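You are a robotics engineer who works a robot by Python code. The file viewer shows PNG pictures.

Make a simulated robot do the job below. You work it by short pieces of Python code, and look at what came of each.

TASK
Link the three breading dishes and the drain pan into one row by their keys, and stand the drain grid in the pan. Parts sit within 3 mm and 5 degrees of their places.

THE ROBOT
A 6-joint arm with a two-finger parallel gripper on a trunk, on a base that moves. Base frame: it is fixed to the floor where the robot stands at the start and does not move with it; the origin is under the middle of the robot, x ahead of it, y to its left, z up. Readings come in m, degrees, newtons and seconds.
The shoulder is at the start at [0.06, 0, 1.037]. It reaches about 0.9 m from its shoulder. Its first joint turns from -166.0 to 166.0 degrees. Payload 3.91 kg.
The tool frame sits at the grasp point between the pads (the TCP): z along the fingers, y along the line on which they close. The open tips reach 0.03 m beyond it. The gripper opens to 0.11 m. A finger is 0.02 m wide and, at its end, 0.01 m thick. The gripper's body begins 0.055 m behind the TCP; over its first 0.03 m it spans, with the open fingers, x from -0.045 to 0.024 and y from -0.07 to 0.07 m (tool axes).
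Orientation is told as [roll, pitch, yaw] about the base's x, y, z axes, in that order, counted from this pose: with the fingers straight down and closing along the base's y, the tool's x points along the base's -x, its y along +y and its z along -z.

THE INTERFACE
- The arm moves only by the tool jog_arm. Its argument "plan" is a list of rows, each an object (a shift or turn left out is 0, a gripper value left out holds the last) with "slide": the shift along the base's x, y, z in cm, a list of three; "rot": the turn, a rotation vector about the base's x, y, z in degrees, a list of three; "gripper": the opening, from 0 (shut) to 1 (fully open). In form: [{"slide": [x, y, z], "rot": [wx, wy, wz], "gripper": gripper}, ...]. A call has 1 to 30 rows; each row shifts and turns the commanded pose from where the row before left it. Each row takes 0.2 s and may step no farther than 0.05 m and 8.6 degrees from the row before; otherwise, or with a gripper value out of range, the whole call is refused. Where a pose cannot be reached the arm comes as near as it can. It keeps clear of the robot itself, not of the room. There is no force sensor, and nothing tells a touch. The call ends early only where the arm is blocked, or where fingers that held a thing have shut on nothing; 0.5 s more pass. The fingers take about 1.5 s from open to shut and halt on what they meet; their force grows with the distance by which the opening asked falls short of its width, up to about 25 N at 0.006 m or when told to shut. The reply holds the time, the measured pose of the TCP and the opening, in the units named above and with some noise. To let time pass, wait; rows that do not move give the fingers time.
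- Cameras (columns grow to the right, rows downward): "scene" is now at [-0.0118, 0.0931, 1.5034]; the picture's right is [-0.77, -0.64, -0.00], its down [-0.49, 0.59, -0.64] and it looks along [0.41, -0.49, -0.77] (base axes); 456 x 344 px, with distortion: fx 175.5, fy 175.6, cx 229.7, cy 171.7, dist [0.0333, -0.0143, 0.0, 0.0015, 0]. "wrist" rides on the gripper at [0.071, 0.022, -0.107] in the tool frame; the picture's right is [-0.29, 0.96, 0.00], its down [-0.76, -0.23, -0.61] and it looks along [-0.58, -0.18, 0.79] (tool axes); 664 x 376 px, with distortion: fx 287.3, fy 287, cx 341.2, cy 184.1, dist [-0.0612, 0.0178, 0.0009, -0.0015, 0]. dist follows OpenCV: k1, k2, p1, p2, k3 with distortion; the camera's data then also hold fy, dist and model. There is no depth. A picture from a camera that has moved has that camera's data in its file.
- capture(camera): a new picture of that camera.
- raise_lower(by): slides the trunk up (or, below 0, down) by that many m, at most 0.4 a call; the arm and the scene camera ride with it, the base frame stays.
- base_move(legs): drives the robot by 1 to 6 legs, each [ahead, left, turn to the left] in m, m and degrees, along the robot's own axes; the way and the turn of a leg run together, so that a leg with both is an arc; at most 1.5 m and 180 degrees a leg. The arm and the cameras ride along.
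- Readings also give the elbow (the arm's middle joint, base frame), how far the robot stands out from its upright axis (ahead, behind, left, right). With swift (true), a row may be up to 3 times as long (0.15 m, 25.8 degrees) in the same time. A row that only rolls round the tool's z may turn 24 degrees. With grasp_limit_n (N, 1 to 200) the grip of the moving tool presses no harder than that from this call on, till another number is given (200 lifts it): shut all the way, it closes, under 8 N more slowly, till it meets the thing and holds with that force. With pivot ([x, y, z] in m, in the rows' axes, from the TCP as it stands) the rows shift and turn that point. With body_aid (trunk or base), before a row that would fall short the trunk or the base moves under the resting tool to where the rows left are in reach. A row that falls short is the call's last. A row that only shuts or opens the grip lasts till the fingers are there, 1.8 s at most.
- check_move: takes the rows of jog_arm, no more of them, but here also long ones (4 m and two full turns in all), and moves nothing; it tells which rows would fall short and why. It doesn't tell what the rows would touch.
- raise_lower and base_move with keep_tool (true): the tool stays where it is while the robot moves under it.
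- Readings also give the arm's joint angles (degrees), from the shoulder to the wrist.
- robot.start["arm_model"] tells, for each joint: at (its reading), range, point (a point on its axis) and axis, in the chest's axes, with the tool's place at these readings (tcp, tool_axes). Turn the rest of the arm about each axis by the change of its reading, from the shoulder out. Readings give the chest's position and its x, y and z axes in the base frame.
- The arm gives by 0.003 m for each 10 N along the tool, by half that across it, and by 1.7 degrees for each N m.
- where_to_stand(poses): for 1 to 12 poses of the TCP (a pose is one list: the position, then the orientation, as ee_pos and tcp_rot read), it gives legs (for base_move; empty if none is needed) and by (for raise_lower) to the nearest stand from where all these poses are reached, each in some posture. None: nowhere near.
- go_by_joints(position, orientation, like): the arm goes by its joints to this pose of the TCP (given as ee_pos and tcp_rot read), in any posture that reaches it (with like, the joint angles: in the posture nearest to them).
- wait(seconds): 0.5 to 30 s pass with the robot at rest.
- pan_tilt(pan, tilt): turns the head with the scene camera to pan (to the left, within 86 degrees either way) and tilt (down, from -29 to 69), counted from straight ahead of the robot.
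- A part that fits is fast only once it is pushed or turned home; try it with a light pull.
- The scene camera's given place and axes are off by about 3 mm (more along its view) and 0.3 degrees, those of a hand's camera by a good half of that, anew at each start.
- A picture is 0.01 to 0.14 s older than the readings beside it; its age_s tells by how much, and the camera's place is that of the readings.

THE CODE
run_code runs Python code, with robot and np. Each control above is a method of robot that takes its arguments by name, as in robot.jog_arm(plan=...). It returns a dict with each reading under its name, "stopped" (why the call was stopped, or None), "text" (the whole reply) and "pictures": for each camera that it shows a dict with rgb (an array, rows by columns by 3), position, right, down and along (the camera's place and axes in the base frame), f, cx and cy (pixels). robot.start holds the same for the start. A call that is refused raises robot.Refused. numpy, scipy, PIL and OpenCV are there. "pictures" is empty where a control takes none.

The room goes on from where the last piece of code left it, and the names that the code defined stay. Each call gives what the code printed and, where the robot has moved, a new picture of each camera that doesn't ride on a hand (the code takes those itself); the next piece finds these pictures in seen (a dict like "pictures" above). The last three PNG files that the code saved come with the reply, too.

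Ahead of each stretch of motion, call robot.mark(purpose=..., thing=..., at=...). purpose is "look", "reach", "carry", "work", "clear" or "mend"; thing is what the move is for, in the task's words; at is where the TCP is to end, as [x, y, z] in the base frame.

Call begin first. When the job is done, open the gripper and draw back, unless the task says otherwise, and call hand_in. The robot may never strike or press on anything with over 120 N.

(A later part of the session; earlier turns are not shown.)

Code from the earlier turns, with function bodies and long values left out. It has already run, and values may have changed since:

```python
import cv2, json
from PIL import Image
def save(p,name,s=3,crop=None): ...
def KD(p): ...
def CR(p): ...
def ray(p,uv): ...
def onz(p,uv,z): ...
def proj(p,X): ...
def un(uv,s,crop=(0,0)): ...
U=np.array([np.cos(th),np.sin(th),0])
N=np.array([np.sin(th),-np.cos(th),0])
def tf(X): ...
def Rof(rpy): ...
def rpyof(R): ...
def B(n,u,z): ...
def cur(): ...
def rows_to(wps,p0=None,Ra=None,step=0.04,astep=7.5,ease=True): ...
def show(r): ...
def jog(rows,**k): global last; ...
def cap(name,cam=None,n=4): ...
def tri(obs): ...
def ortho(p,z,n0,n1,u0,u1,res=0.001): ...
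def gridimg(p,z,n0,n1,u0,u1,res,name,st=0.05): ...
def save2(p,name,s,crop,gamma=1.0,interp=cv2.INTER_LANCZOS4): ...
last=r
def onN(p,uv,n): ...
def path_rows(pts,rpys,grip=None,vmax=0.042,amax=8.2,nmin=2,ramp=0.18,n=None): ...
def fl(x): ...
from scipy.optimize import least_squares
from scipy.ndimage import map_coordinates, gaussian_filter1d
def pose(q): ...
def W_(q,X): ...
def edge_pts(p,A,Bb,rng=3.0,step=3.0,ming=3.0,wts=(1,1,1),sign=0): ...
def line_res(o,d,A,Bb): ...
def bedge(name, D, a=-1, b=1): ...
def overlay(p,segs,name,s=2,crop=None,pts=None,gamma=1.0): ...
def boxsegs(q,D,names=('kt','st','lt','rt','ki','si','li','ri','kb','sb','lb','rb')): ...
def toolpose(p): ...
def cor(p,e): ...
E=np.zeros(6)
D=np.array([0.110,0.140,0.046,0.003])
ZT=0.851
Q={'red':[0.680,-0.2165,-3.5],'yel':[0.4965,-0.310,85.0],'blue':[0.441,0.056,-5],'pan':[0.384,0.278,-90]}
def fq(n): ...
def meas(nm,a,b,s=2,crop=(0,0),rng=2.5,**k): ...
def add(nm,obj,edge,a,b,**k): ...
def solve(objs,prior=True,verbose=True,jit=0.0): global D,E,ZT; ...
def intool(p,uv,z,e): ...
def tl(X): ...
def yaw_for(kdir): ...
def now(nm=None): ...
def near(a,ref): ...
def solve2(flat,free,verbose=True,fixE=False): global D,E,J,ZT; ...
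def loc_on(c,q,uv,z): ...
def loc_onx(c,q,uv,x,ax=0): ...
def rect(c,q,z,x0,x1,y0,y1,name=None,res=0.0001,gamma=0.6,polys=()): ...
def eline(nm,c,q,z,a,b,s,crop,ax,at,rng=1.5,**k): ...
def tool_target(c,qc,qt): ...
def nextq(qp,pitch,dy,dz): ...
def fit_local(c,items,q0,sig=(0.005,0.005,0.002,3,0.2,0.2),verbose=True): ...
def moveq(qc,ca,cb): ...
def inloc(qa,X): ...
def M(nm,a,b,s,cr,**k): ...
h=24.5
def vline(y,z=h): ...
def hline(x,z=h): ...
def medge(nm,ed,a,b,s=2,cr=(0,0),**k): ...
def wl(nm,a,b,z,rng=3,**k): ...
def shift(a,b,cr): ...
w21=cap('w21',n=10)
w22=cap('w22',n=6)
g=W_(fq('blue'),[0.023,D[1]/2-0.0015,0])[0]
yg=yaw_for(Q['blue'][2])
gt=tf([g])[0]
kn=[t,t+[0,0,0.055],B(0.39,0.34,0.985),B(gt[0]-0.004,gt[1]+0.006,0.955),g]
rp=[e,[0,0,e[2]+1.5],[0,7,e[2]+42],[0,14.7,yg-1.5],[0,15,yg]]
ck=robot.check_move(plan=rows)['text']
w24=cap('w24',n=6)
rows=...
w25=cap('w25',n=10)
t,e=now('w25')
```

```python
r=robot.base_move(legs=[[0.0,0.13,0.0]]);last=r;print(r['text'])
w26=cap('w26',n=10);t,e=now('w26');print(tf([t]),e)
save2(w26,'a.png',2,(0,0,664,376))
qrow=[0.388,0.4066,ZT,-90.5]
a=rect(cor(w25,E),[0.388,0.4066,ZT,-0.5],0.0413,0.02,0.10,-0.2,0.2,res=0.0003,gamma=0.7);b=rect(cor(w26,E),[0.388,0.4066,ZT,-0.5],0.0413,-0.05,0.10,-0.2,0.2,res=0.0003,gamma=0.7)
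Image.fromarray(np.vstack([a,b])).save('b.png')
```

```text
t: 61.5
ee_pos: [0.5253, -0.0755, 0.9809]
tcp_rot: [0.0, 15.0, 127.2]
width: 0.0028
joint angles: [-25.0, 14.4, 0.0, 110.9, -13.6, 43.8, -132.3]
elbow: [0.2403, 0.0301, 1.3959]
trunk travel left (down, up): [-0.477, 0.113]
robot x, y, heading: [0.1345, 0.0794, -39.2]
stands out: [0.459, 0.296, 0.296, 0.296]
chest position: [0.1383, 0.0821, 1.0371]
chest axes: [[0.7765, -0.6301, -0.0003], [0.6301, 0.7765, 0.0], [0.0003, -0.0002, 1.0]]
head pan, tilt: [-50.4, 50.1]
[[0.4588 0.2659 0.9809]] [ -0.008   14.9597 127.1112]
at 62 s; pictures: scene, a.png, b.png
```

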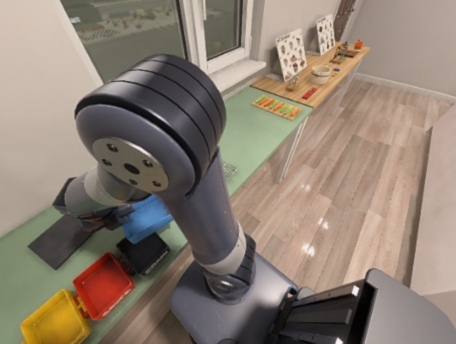

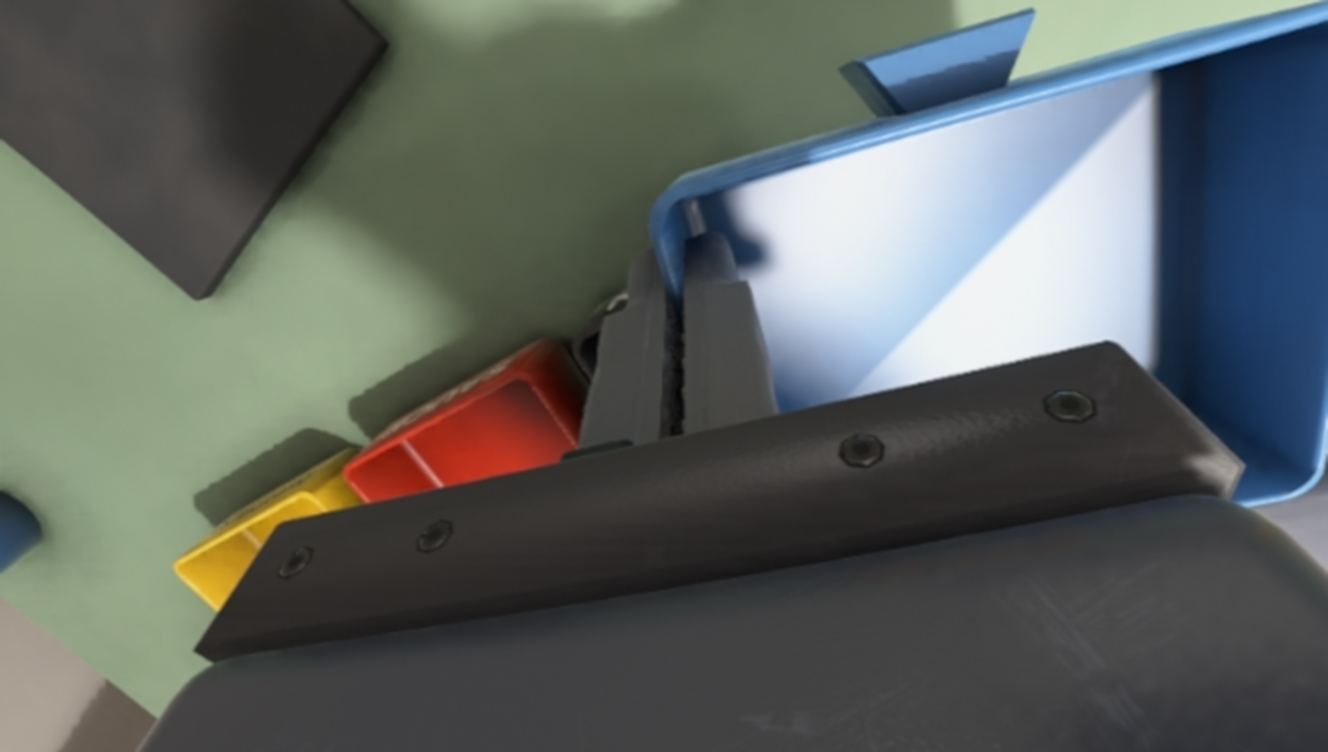

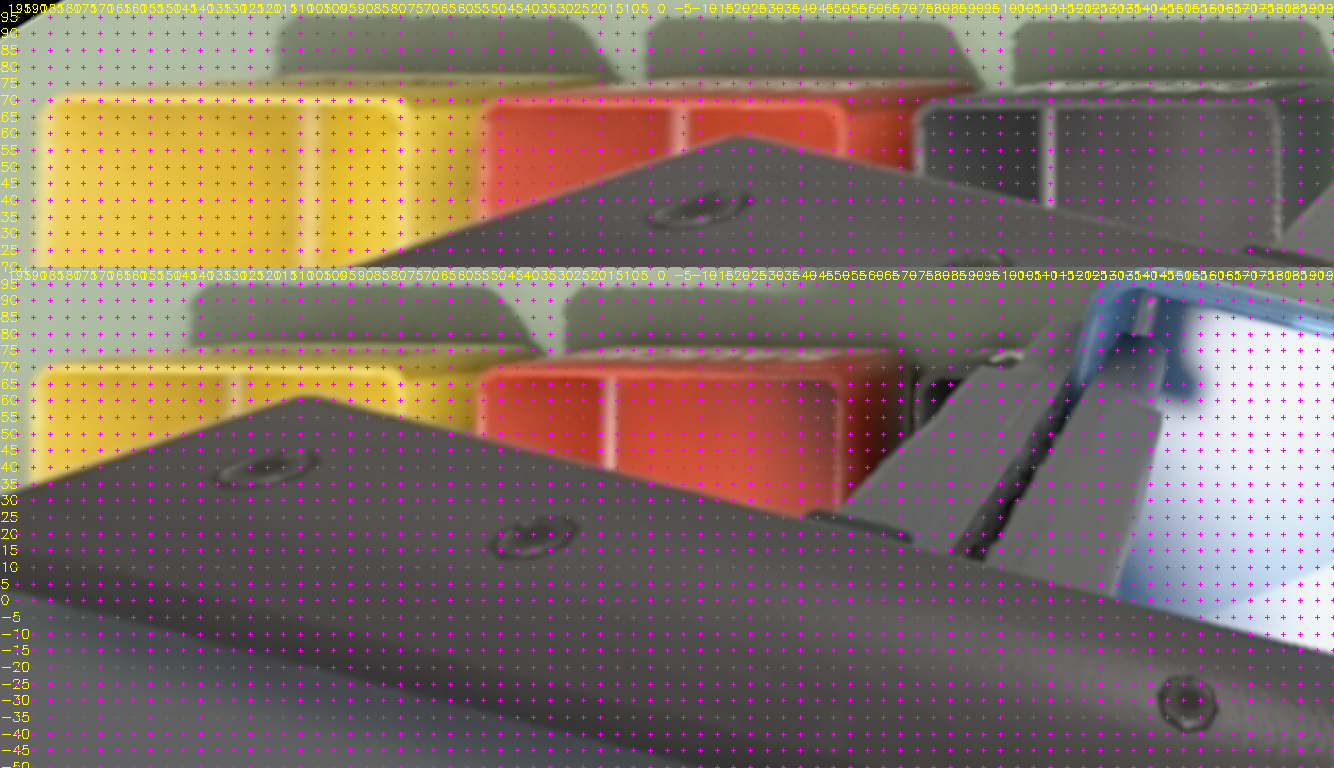

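```python
t,e=now('w26');t=(t+np.array(last['ee_pos']))/2
kn=[t,B(0.455,0.46,0.983),B(0.452,0.630,0.975),B(0.452,0.6436,0.943)]
rp=[e,[0,15,88],[0,15,54],[0,15,50.9]]
rows=path_rows(kn,rp,grip=0.0,vmax=0.034,amax=7.5,ramp=0.2)
print(np.round([np.linalg.norm(r['slide']) for r in rows],1));print(np.round([np.linalg.norm(r['rot']) for r in rows],1))
print(tf(t+np.cumsum([r['slide'] for r in rows],0)/100)[[-5,-4,-3,-2,-1]])
ck=robot.check_move(plan=rows+[{'slide':fl(N*0.8+[0,0,-4.9])}])['text'];print(ck)
if ck.startswith('every'):
    jog(rows)
    w27=cap('w27',n=10);t,e=now('w27');print(tf([t]),e)
    save2(w27,'a.png',2,(0,0,664,376),0.9)
    save2(w27,'b.png',6,(320,0,550,110),0.9)
```

```text
[1.4 2.2 3.1 3.3 3.3 3.3 3.3 3.6 3.8 3.7 3.1 2.1 1.9 1.7]
[2.8 4.5 6.2 6.7 6.7 6.7 6.7 7.2 7.5 7.2 6.3 4.4 2.2 1.1]
[[0.4527 0.5767 0.9804]
 [0.4522 0.608  0.9781]
 [0.452  0.6291 0.9752]
 [0.452  0.639  0.9594]
 [0.452  0.6436 0.943 ]]
every row is in reach
{'t': 64.9, 'stopped': None, 'ee_pos': [0.7549, 0.2258, 0.9427], 'tcp_rot': [0.0, 15.0, 51.0], 'width': 0.0028, 'joint angles': [-59.2, 64.2, 0.0, 34.5, -7.6, 94.1, -30.5]}
[[0.4552 0.6446 0.9425]] [-0.0003 14.929  51.0231]
at 65 s; pictures: scene, a.png, b.png
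```

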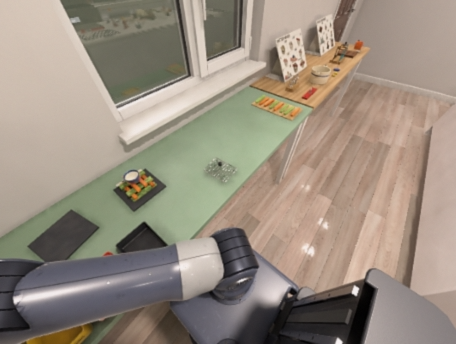

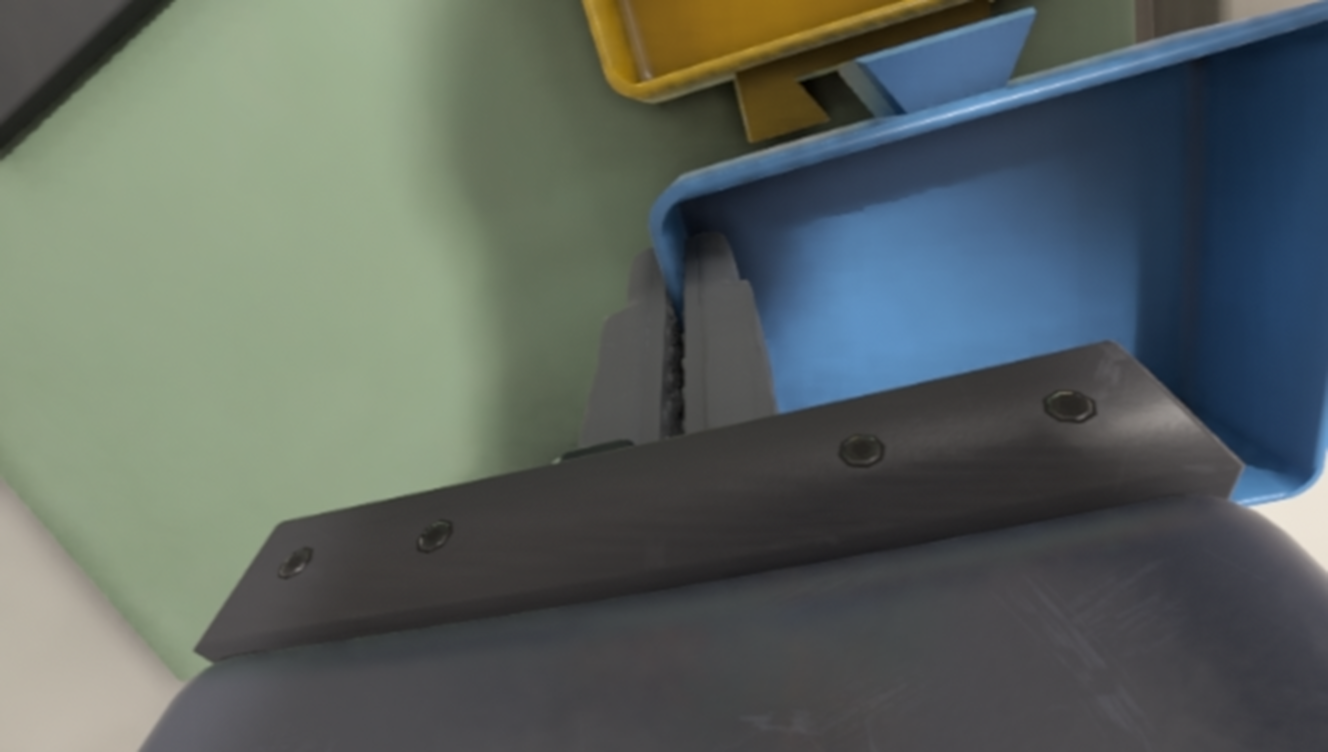

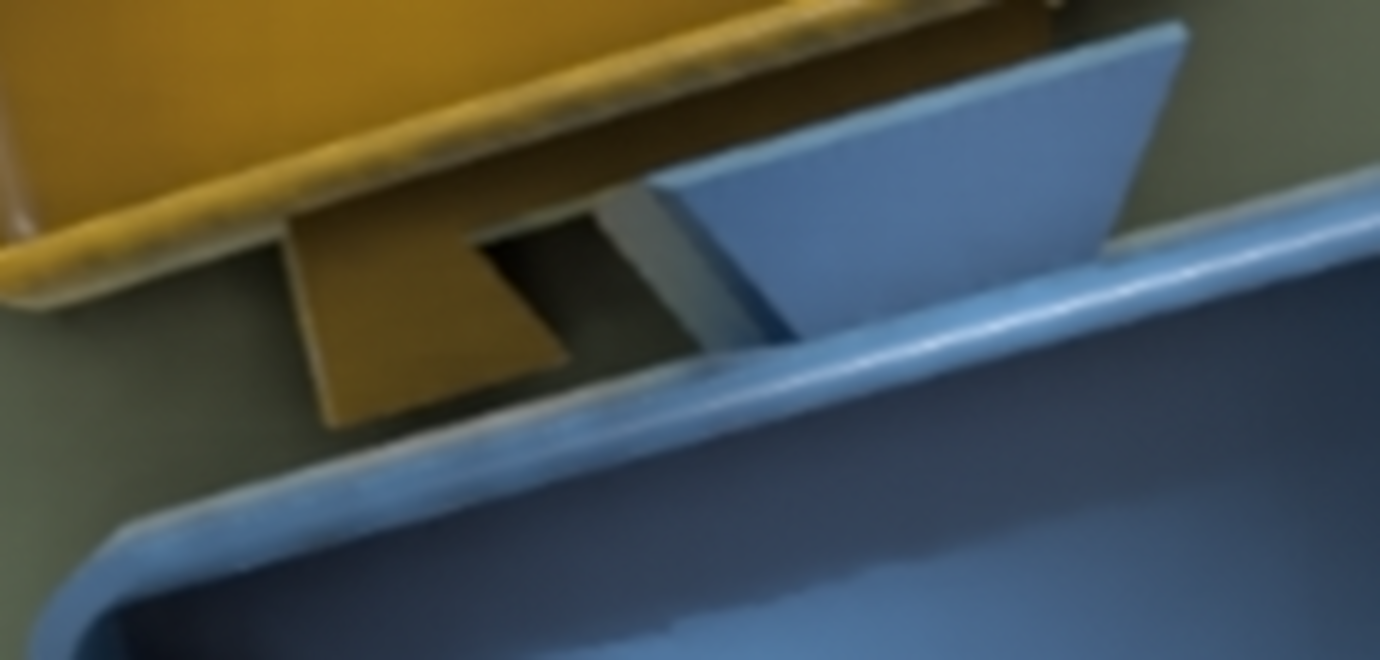

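```python
c27=cor(w27,E);c24=cor(w24,E);c25=cor(w25,E)
q0=moveq(fq('blue'),c24,c27);print(q0)
it=[medge('w25','lt',[652,228],[662,272]),medge('w25','kb',[692,171],[860,121]),medge('w27','ki',[700,195],[1000,109]),medge('w27','ki',[1010,107],[1320,23]),medge('w25','st',[1244,504],[1285,498]),medge('w25','rt',[1326,440],[1322,466])]
print([len(i[1]) for i in it]);it=[i for i in it if len(i[1])]
qb27=fit_local(c27,it,q0,sig=(0.005,0.005,0.001,3,0.2,0.2))
cr=(320,0)
items=[(vline(35.8),M('w27',[292,235],[332,415],6,cr)),(vline(-35.8),M('w27',[1054,14],[1054,44],6,cr)),
 (hline(-54.6),M('w27',[310,213],[930,17],6,cr)),(vline(69.25,41.3),M('w27',[583,6],[604,72],2,(0,0),rng=2.5)),(hline(-74.35),M('w27',[345,428],[555,366],6,cr)),(hline(-51.1,41.3),M('w27',[60,230],[750,12],6,cr))]
print([len(i[1]) for i in items]);items=[i for i in items if len(i[1])]
qy27=fit_local(c27,items,[0.390,0.5375,ZT,-90.9],sig=(0.005,0.005,0.001,1,0.2,0.2))
a=rect(c27,qb27,0.0245,0.045,0.08,-0.06,0.06,gamma=1);b=rect(c27,qb27,-0.0035,0.045,0.08,-0.06,0.06,gamma=0.7);c=rect(c27,qy27,0.0245,-0.08,-0.045,-0.06,0.06)
Image.fromarray(np.vstack([a,b,c])).save('a.png')
overlay(c27,boxsegs(qb27,D)+boxsegs(qy27,D),'b.png',3,(270,0,664,290),gamma=0.7)
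```

```text
[  0.387    0.6696   0.901  -90.5305  -0.099   -0.0856]
[8, 38, 76, 80, 10, 1]
[  0.3876   0.6679   0.9031 -90.8624  -0.132    0.0038] sd [0.0001 0.0001 0.0003 0.0813 0.203  0.1268] ['0.08/0.36', '0.01/0.06', '-0.05/0.16', '0.11/0.08', '-0.11/0.10', '-0.22/0.00']
[1, 2, 54, 17, 18, 59]
[  0.3932   0.5372   0.8558 -90.781    0.0507   0.0711] sd [0.0002 0.0001 0.0005 0.207  0.2067 0.2008] ['-0.60/0.00', '0.12/0.12', '0.23/0.13', '0.04/0.09', '-0.30/0.12', '0.05/0.13']
at 65 s; pictures: a.png, b.png
```

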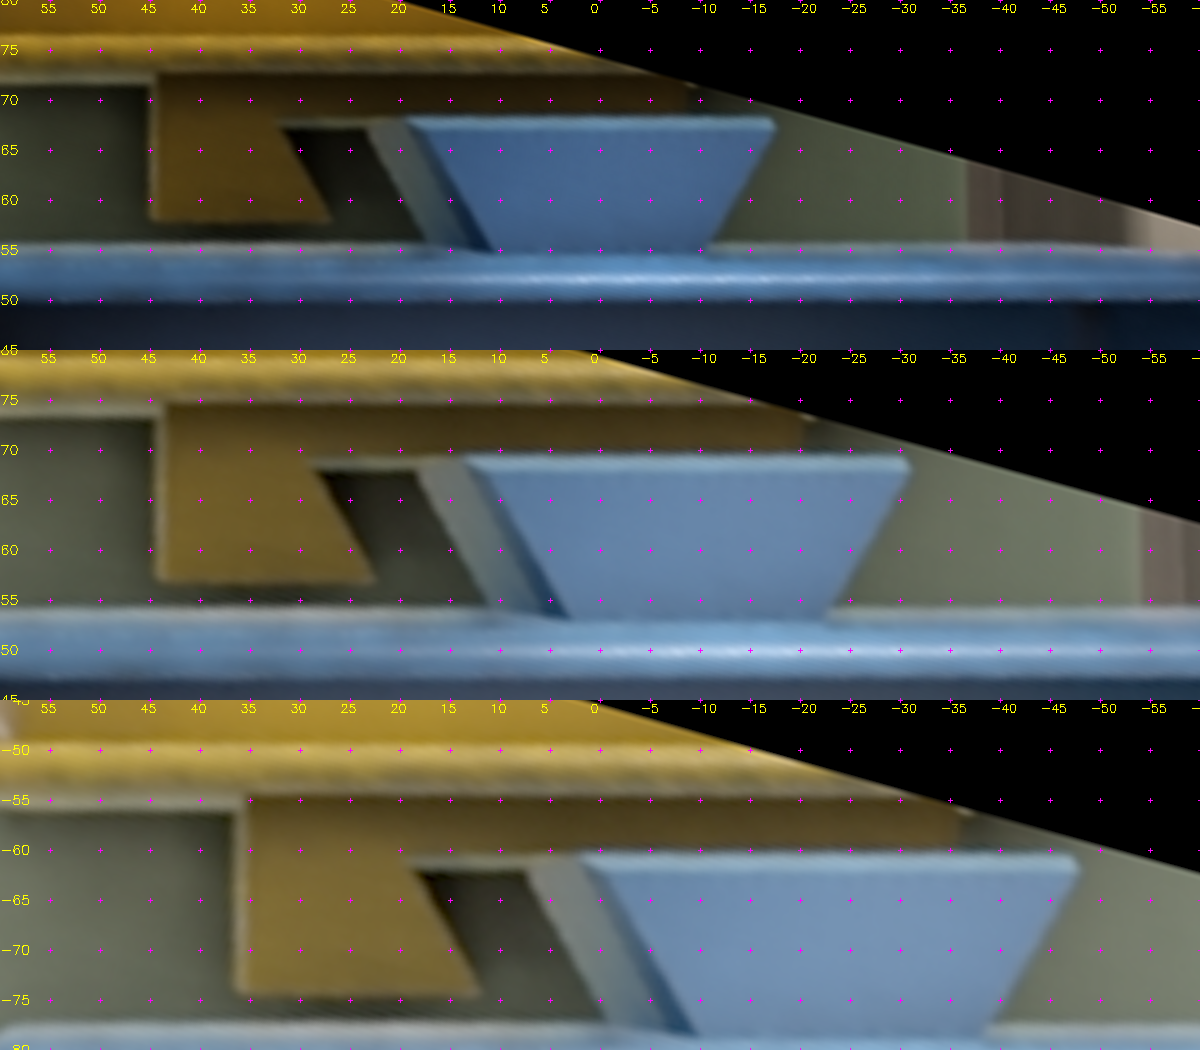

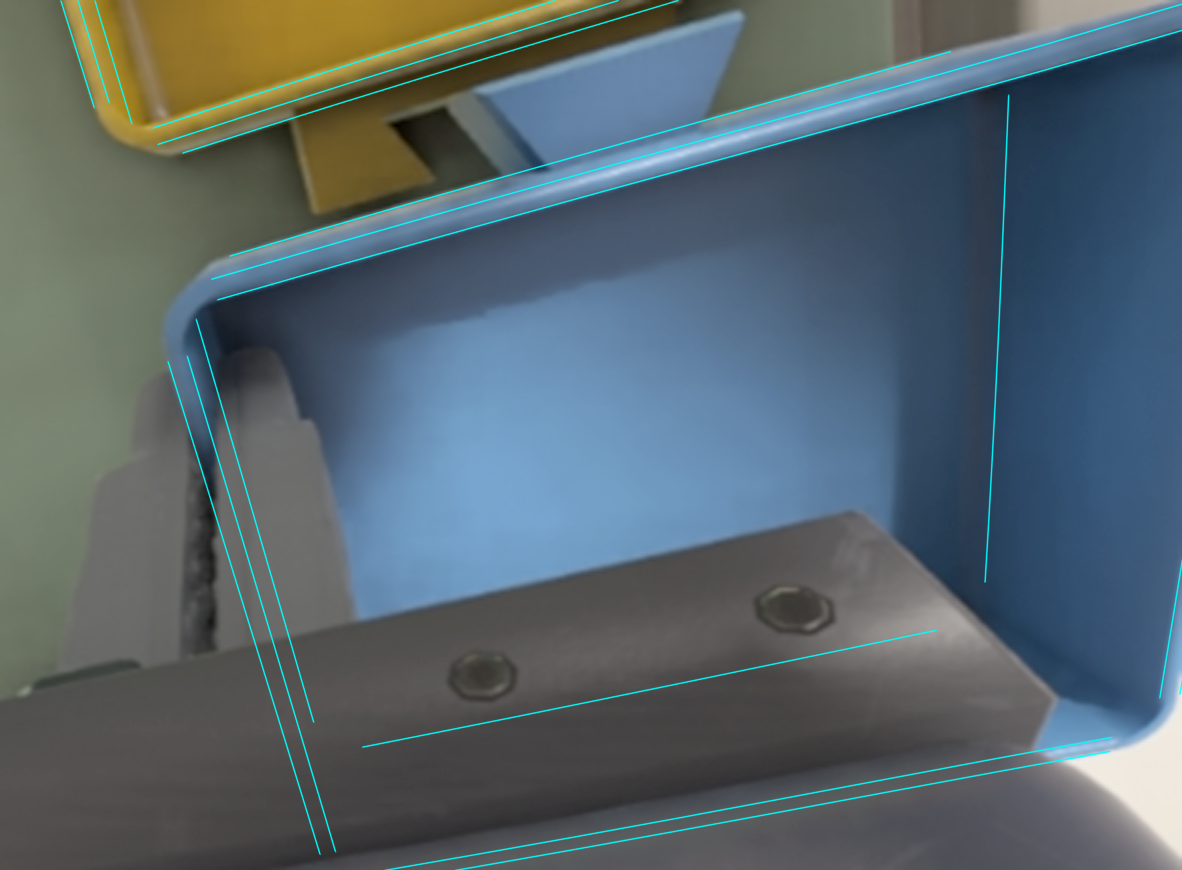

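```python
keyb=np.array([[0.0673,0.0173,-0.0035],[0.055,0.0105,-0.0035],[0.0673,-0.0177,-0.0035]]);print(inloc(qy27,W_(qb27,keyb)))
qt=nextq(qy27,0.1296,0.0,0.0328);qt[4]=qb27[4];qt[5]=qb27[5]
t,R,t2,R2=tool_target(c27,qb27,qt);print(tf([t,t2]),rpyof(R),rpyof(R2))
rows=path_rows([t,t2],[rpyof(R),rpyof(R2)],vmax=0.007,amax=2,grip=0.0)
jog(rows)
w28=cap('w28',n=10);t,e=now('w28');print(tf([t]),e)
save2(w28,'a.png',2,(0,0,664,376),0.9)
save2(w28,'b.png',6,(320,0,550,110),0.8)
```

```text
[[-63.2679   9.8178  43.7037]
 [-75.5776   3.0353  43.7109]
 [-63.3177 -25.182   43.8153]]
[[0.4553 0.6452 0.9426]
 [0.4627 0.6442 0.9281]] [ 0.004  14.6832 51.0011] [ 0.004  14.6832 51.0825]
{'t': 66.6, 'stopped': None, 'ee_pos': [0.7584, 0.2209, 0.9284], 'tcp_rot': [0.0, 15.0, 51.0], 'width': 0.0028, 'joint angles': [-58.7, 65.3, 0.0, 34.8, -7.7, 92.7, -30.9]}
[[0.4607 0.6435 0.9281]] [ 0.0747 14.9627 51.0513]
at 67 s; pictures: scene, a.png, b.png
```

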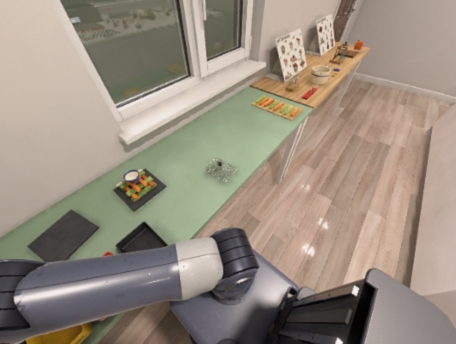

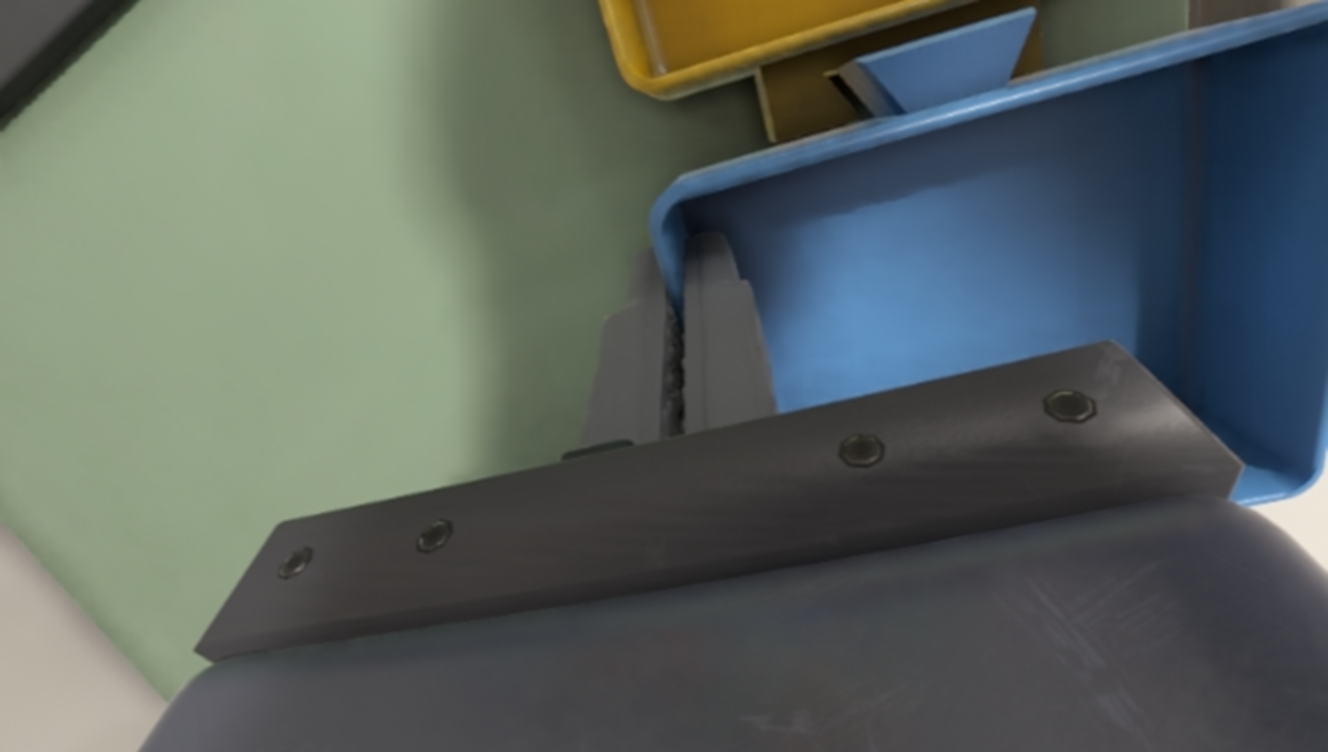

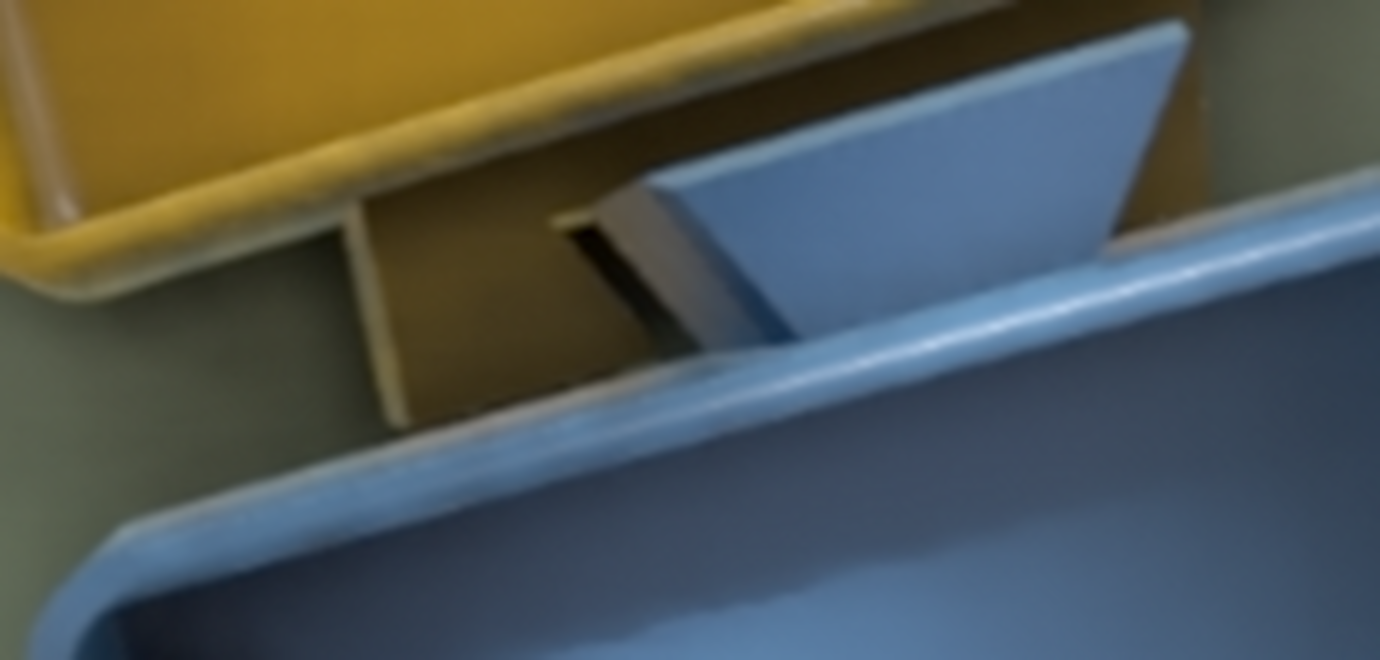

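```python
c28=cor(w28,E);qb28=moveq(qb27,c27,c28);print(qb28)
items=[(vline(35.5),M('w28',[364,220],[408,412],6,cr,rng=1.2)),(vline(-35.5),M('w28',[1202,20],[1212,190],6,cr)),
 (hline(-54.6),M('w28',[385,196],[980,12],6,cr)),(vline(69.25,41.3),M('w28',[599,6],[619,70],2,(0,0),rng=2.5)),(hline(-51.1,41.3),M('w28',[100,215],[740,12],6,cr))]
print([len(i[1]) for i in items]);items=[i for i in items if len(i[1])]
qy28=fit_local(c28,items,qy27,sig=(0.005,0.005,0.001,1,0.2,0.2))
print(inloc(qy28,W_(qb28,keyb)))
print('sock',eline('w28',c28,qy28,0.0245,[575,245],[640,328],6,cr,1,0),'key',eline('w28',c28,qb28,-0.0035,[606,228],[690,332],6,cr,1,0))
rect(c28,qy28,0.0245,-0.085,-0.045,-0.06,0.06,'a.png',gamma=0.6);
```

```text
[  0.393    0.6667   0.8888 -90.8536  -0.2044  -0.03  ]
[16, 8, 50, 16, 54]
[  0.3925   0.5375   0.8562 -90.8357   0.0285   0.0147] sd [0.0002 0.0001 0.0004 0.1901 0.1988 0.196 ] ['0.03/0.15', '-0.02/0.26', '0.13/0.12', '-0.00/0.12', '-0.12/0.14']
[[-61.9006  15.9146  29.0896]
 [-74.2028   9.1185  29.1077]
 [-61.9117 -19.0851  29.2319]]
sock [-67.38  15.85  29.05   8.  ] key [61.28 14.97 29.52 11.  ]
at 67 s; pictures: a.png
```

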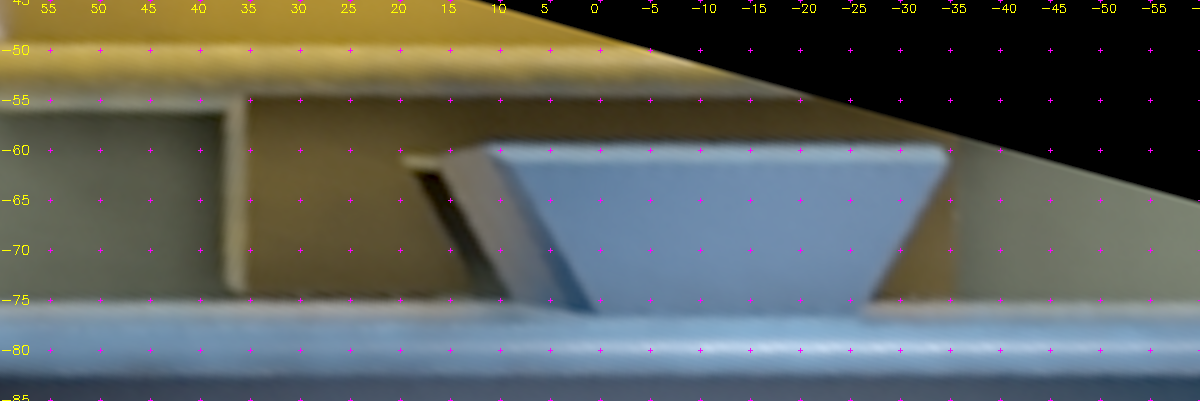

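```python
jog([{'slide':fl(N*0.14+U*0.02+[0,0,-0.27])}])
w29=cap('w29',n=10);t,e=now('w29');print(tf([t]),e)
c29=cor(w29,E);qb29=moveq(qb27,c27,c29)
def remeas(nm,c,qq,segs,rng=2.0):
    out=[]
    for seg in segs:
        X=W_(qq,np.array(seg)/1000);uvv=proj(c,X)
        pts=meas(nm,uvv[0],uvv[1],s=1,rng=rng,ming=1.0)
        if len(pts): out.append((seg,pts))
    return out
segs=[[[-57,35.5,h],[-72,35.5,h]],[[-62,-35.5,h],[-73,-35.5,h]],[[-54.6,33,h],[-54.6,-15,h]],[[-36,69.25,41.3],[-46,69.25,41.3]],[[-51.1,58,41.3],[-51.1,10,41.3]]]
qq=moveq(qy28,c28,c29)+[-0.0014,-0.0002,0.0027,0,0,0]
qy29=fit_local(c29,remeas('w29',c29,qq,segs[1:]),qq,sig=(0.005,0.005,0.001,1,0.2,0.2))
qy29=fit_local(c29,remeas('w29',c29,qy29,segs,1.2),qq,sig=(0.005,0.005,0.001,1,0.2,0.2))
print(inloc(qy29,W_(qb29,keyb)))
save2(w29,'b.png',6,(320,0,550,110),0.8)
```

```text
{'t': 67.1, 'stopped': None, 'ee_pos': [0.759, 0.2204, 0.9271], 'tcp_rot': [0.0, 15.0, 51.0], 'width': 0.0028, 'joint angles': [-58.6, 65.4, 0.0, 34.9, -7.7, 92.4, -30.9]}
[[0.4598 0.6431 0.9247]] [-0.0178 15.0146 51.0916]
[  0.3909   0.5377   0.8573 -90.8443   0.0956  -0.0004] sd [0.0003 0.0002 0.0004 0.3961 0.2016 0.2043] ['-0.04/0.14', '0.00/0.08', '0.03/0.00']
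[  0.3912   0.5377   0.8575 -90.6758   0.0614  -0.0967] sd [0.0002 0.0002 0.0004 0.208  0.2114 0.2019] ['0.86/0.00', '-0.09/0.17', '-0.17/0.15', '-0.03/0.12', '0.15/0.13']
[[-61.0869  16.5936  24.4632]
 [-73.4004   9.8181  24.4874]
 [-61.1564 -18.4062  24.5712]]
at 67 s; pictures: scene, b.png
```

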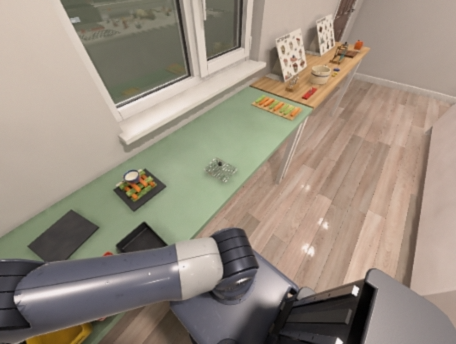

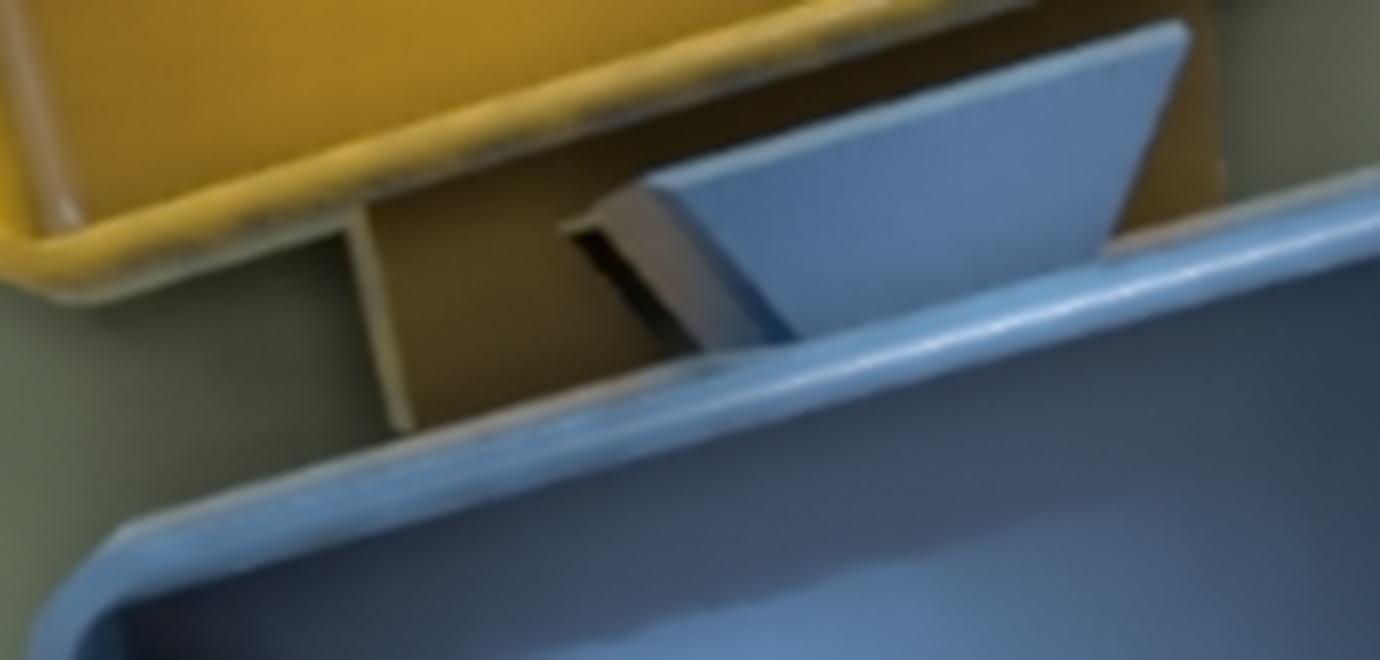

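```python
def diff_fit(c,qq,imA,imB,patches):
    # translation of the part (its local axes) that maps picture A onto picture B
    X=[]
    for x0,x1,y0,y1,z in patches:
        xx,yy=np.meshgrid(np.arange(x0,x1,0.4),np.arange(y0,y1,0.4));X.append(np.c_[xx.ravel(),yy.ravel(),np.full(xx.size,z)]/1000)
    gA=cv2.GaussianBlur(imA.astype(np.float32),(0,0),0.7);gB=cv2.GaussianBlur(imB.astype(np.float32),(0,0),0.7)
    def smp(g,Xl,d):
        uvv=proj(c,W_(qq,Xl+d/1000));v=np.stack([map_coordinates(g[...,k].astype(float),[uvv[:,1],uvv[:,0]],order=1,mode='nearest') for k in range(3)],1);return (v-v.mean(0)).ravel()
    ref=[smp(gA,x,np.zeros(3)) for x in X]
    s=least_squares(lambda d:np.concatenate([smp(gB,x,d-10)-r for x,r in zip(X,ref)]),np.full(3,10.),diff_step=0.005)
    return s.x-10
pat=[(-72,-52,30,40,h),(-73,-63,-40,-34,h),(-58,-45,-5,25,h),(-57,-38,55,73,41.3)]
d=diff_fit(c28,qy28,w28['rgb'],w29['rgb'],pat);print(d)
print(inloc(qy28,W_(qb28,keyb))-d)
```

```text
[-0.6547 -0.2461  2.1411]
[[-61.2459  16.1608  26.9485]
 [-73.548    9.3647  26.9666]
 [-61.2569 -18.8389  27.0909]]
at 67 s; pictures: none, as the robot has not moved
```

```python
jog([{'slide':fl(N*0.14+U*0.09)}])
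w30=cap('w30',n=10)
d=diff_fit(c28,qy28,w28['rgb'],w30['rgb'],pat);print(d)
print(inloc(qy28,W_(qb28,keyb))-d)
save2(w30,'b.png',6,(320,0,550,110),0.8)
```

```text
{'t': 67.6, 'stopped': None, 'ee_pos': [0.7619, 0.2215, 0.9262], 'tcp_rot': [0.0, 15.0, 51.1], 'width': 0.0028, 'joint angles': [-58.6, 65.9, 0.0, 34.0, -7.7, 92.8, -31.0]}
[ 0.8076 -1.376  -1.233 ]
[[-62.7082  17.2906  30.3226]
 [-75.0103  10.4945  30.3407]
 [-62.7192 -17.7091  30.4649]]
at 68 s; pictures: scene, b.png
```

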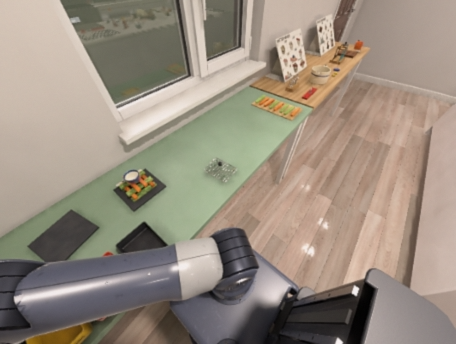

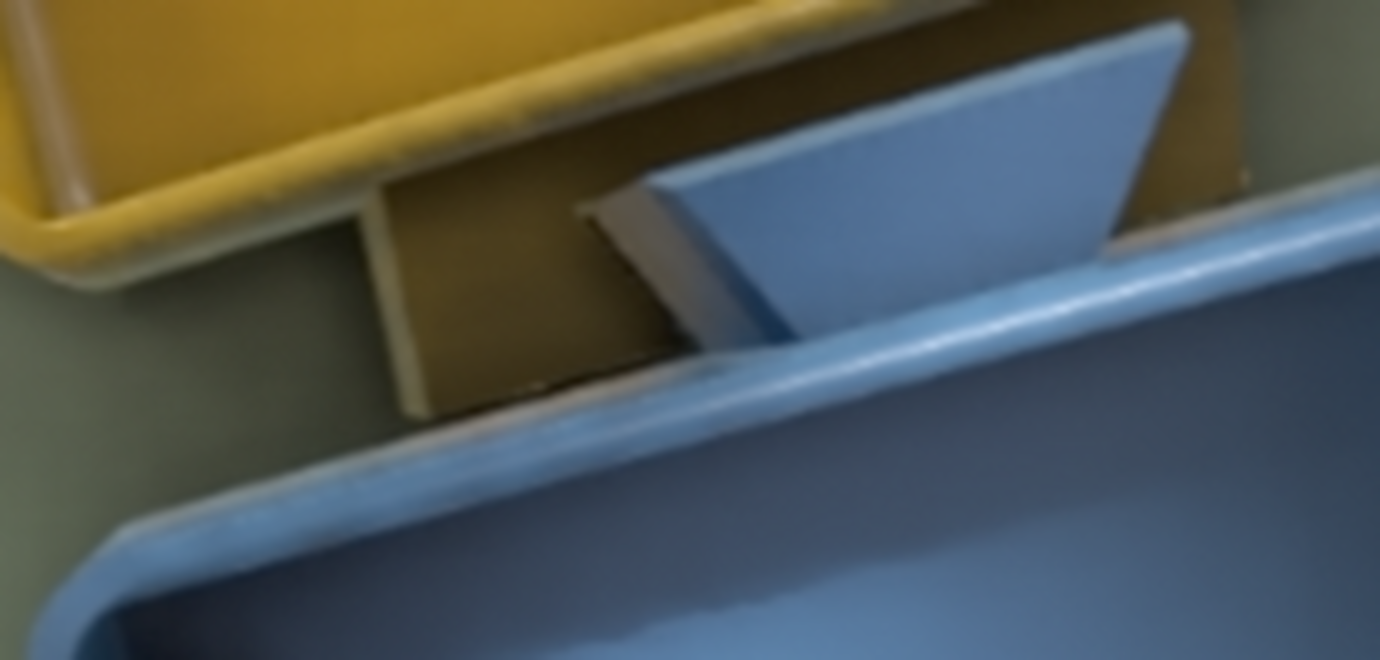

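```python
c30=dict(c28);c30['rgb']=w30['rgb']
items=[(vline(35.5),M('w30',[387,205],[429,400],6,cr,rng=1.2)),(vline(-35.5),M('w30',[1238,20],[1246,170],6,cr)),
 (hline(-54.6),M('w30',[405,178],[930,14],6,cr)),(vline(69.25,41.3),M('w30',[604,6],[622,66],2,(0,0),rng=2.5)),(hline(-51.1,41.3),M('w30',[110,203],[715,12],6,cr))]
print([len(i[1]) for i in items]);items=[i for i in items if len(i[1])]
qy30=fit_local(c30,items,qy28+[-0.002,-0.001,0.0027,0,0,0],sig=(0.005,0.005,0.001,1,0.2,0.2))
print(inloc(qy30,W_(qb28,keyb)))
rect(c30,qy30,0.0245,-0.085,-0.045,-0.06,0.06,'a.png',gamma=0.6);
```

```text
[16, 11, 44, 15, 51]
[  0.3907   0.537    0.8587 -90.9073   0.0059  -0.1241] sd [0.0002 0.0002 0.0004 0.2007 0.1983 0.2369] ['0.07/0.13', '-0.03/0.22', '0.17/0.09', '-0.04/0.07', '-0.15/0.09']
[[-62.3708  17.6165  26.7497]
 [-74.6643  10.805   26.7949]
 [-62.3377 -17.3832  26.8781]]
at 68 s; pictures: a.png
```

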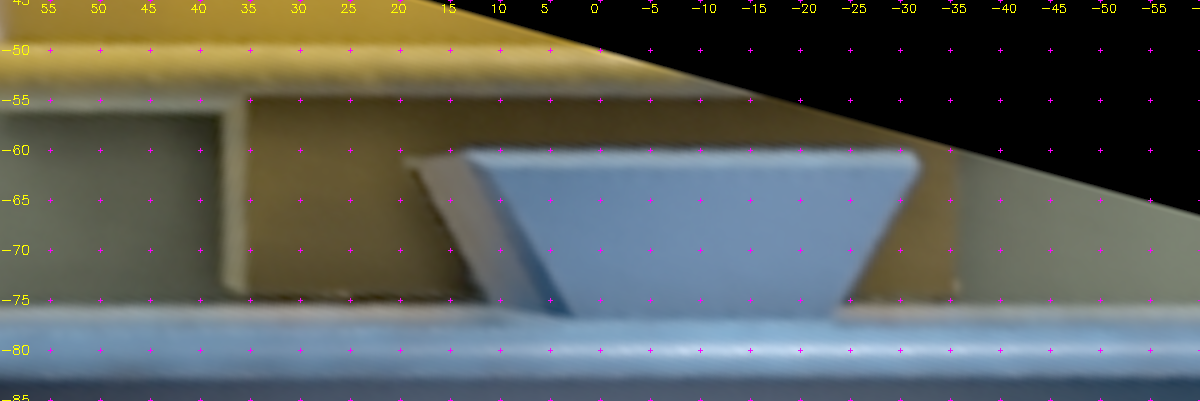

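```python
jog([{'slide':[0,0,-z]} for z in (0.25,0.3,0.3,0.35)])
w31=cap('w31',n=10);t,e=now('w31');print(tf([t]),e)
save2(w31,'a.png',2,(0,0,664,376),0.9)
save2(w31,'b.png',6,(320,0,550,110),0.8)
```

```text
{'t': 68.9, 'stopped': None, 'ee_pos': [0.7609, 0.2209, 0.9126], 'tcp_rot': [0.0, 14.8, 51.0], 'width': 0.0029, 'joint angles': [-58.6, 66.6, 0.0, 34.8, -7.7, 91.2, -30.7]}
[[0.4617 0.6446 0.9123]] [-0.0281 14.9287 50.9231]
at 69 s; pictures: scene, a.png, b.png
```

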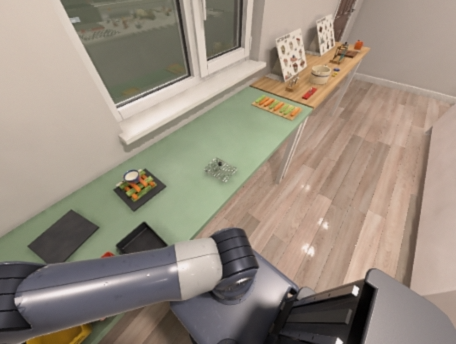

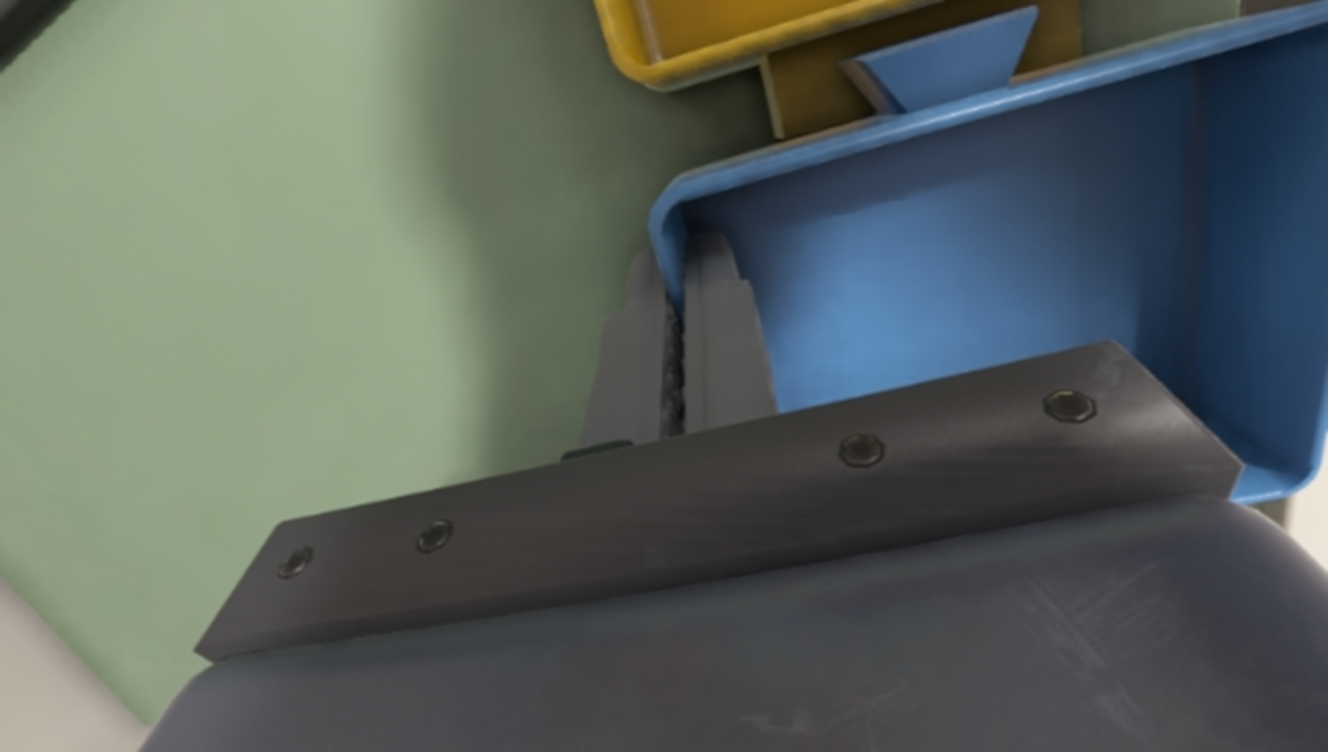

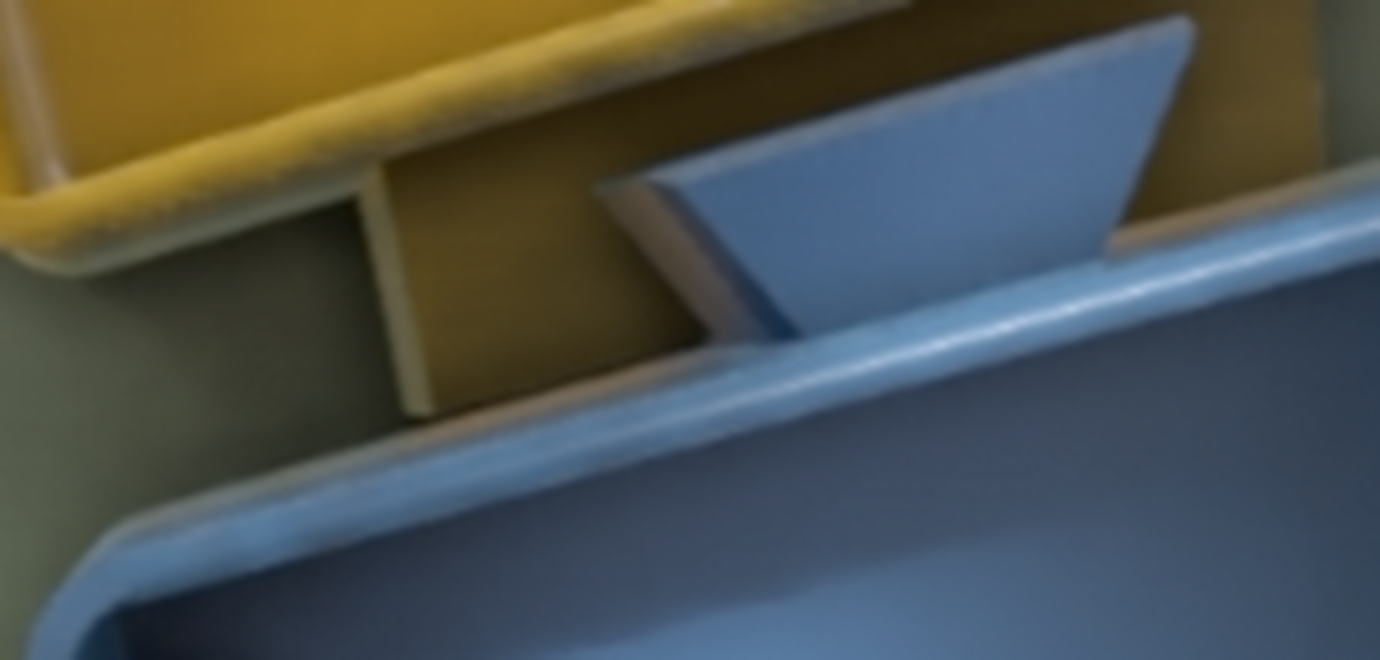

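```python
rows=[{'slide':fl(np.array([0,0,-z])+(-U*0.07)*k)} for z,k in ((0.45,0.5),(0.5,0.3),(0.45,0.2),(0.3,0),(0.25,0))]
jog(rows)
w32=cap('w32',n=10);t,e=now('w32');print(tf([t]),e)
save2(w32,'a.png',2,(0,0,664,376),0.9)
save2(w32,'b.png',6,(340,0,570,110),0.8)
s32=cap('s32',n=10);save2(s32,'c.png',16,(195,145,250,195))
```

```text
{'t': 70.1, 'stopped': None, 'ee_pos': [0.7611, 0.2194, 0.8959], 'tcp_rot': [0.1, 14.7, 51.0], 'width': 0.0028, 'joint angles': [-58.5, 67.8, 0.0, 35.7, -7.5, 89.1, -30.7]}
[[0.4624 0.6439 0.894 ]] [ 0.0251 14.6864 51.0363]
at 70 s; pictures: scene, a.png, b.png, c.png
```

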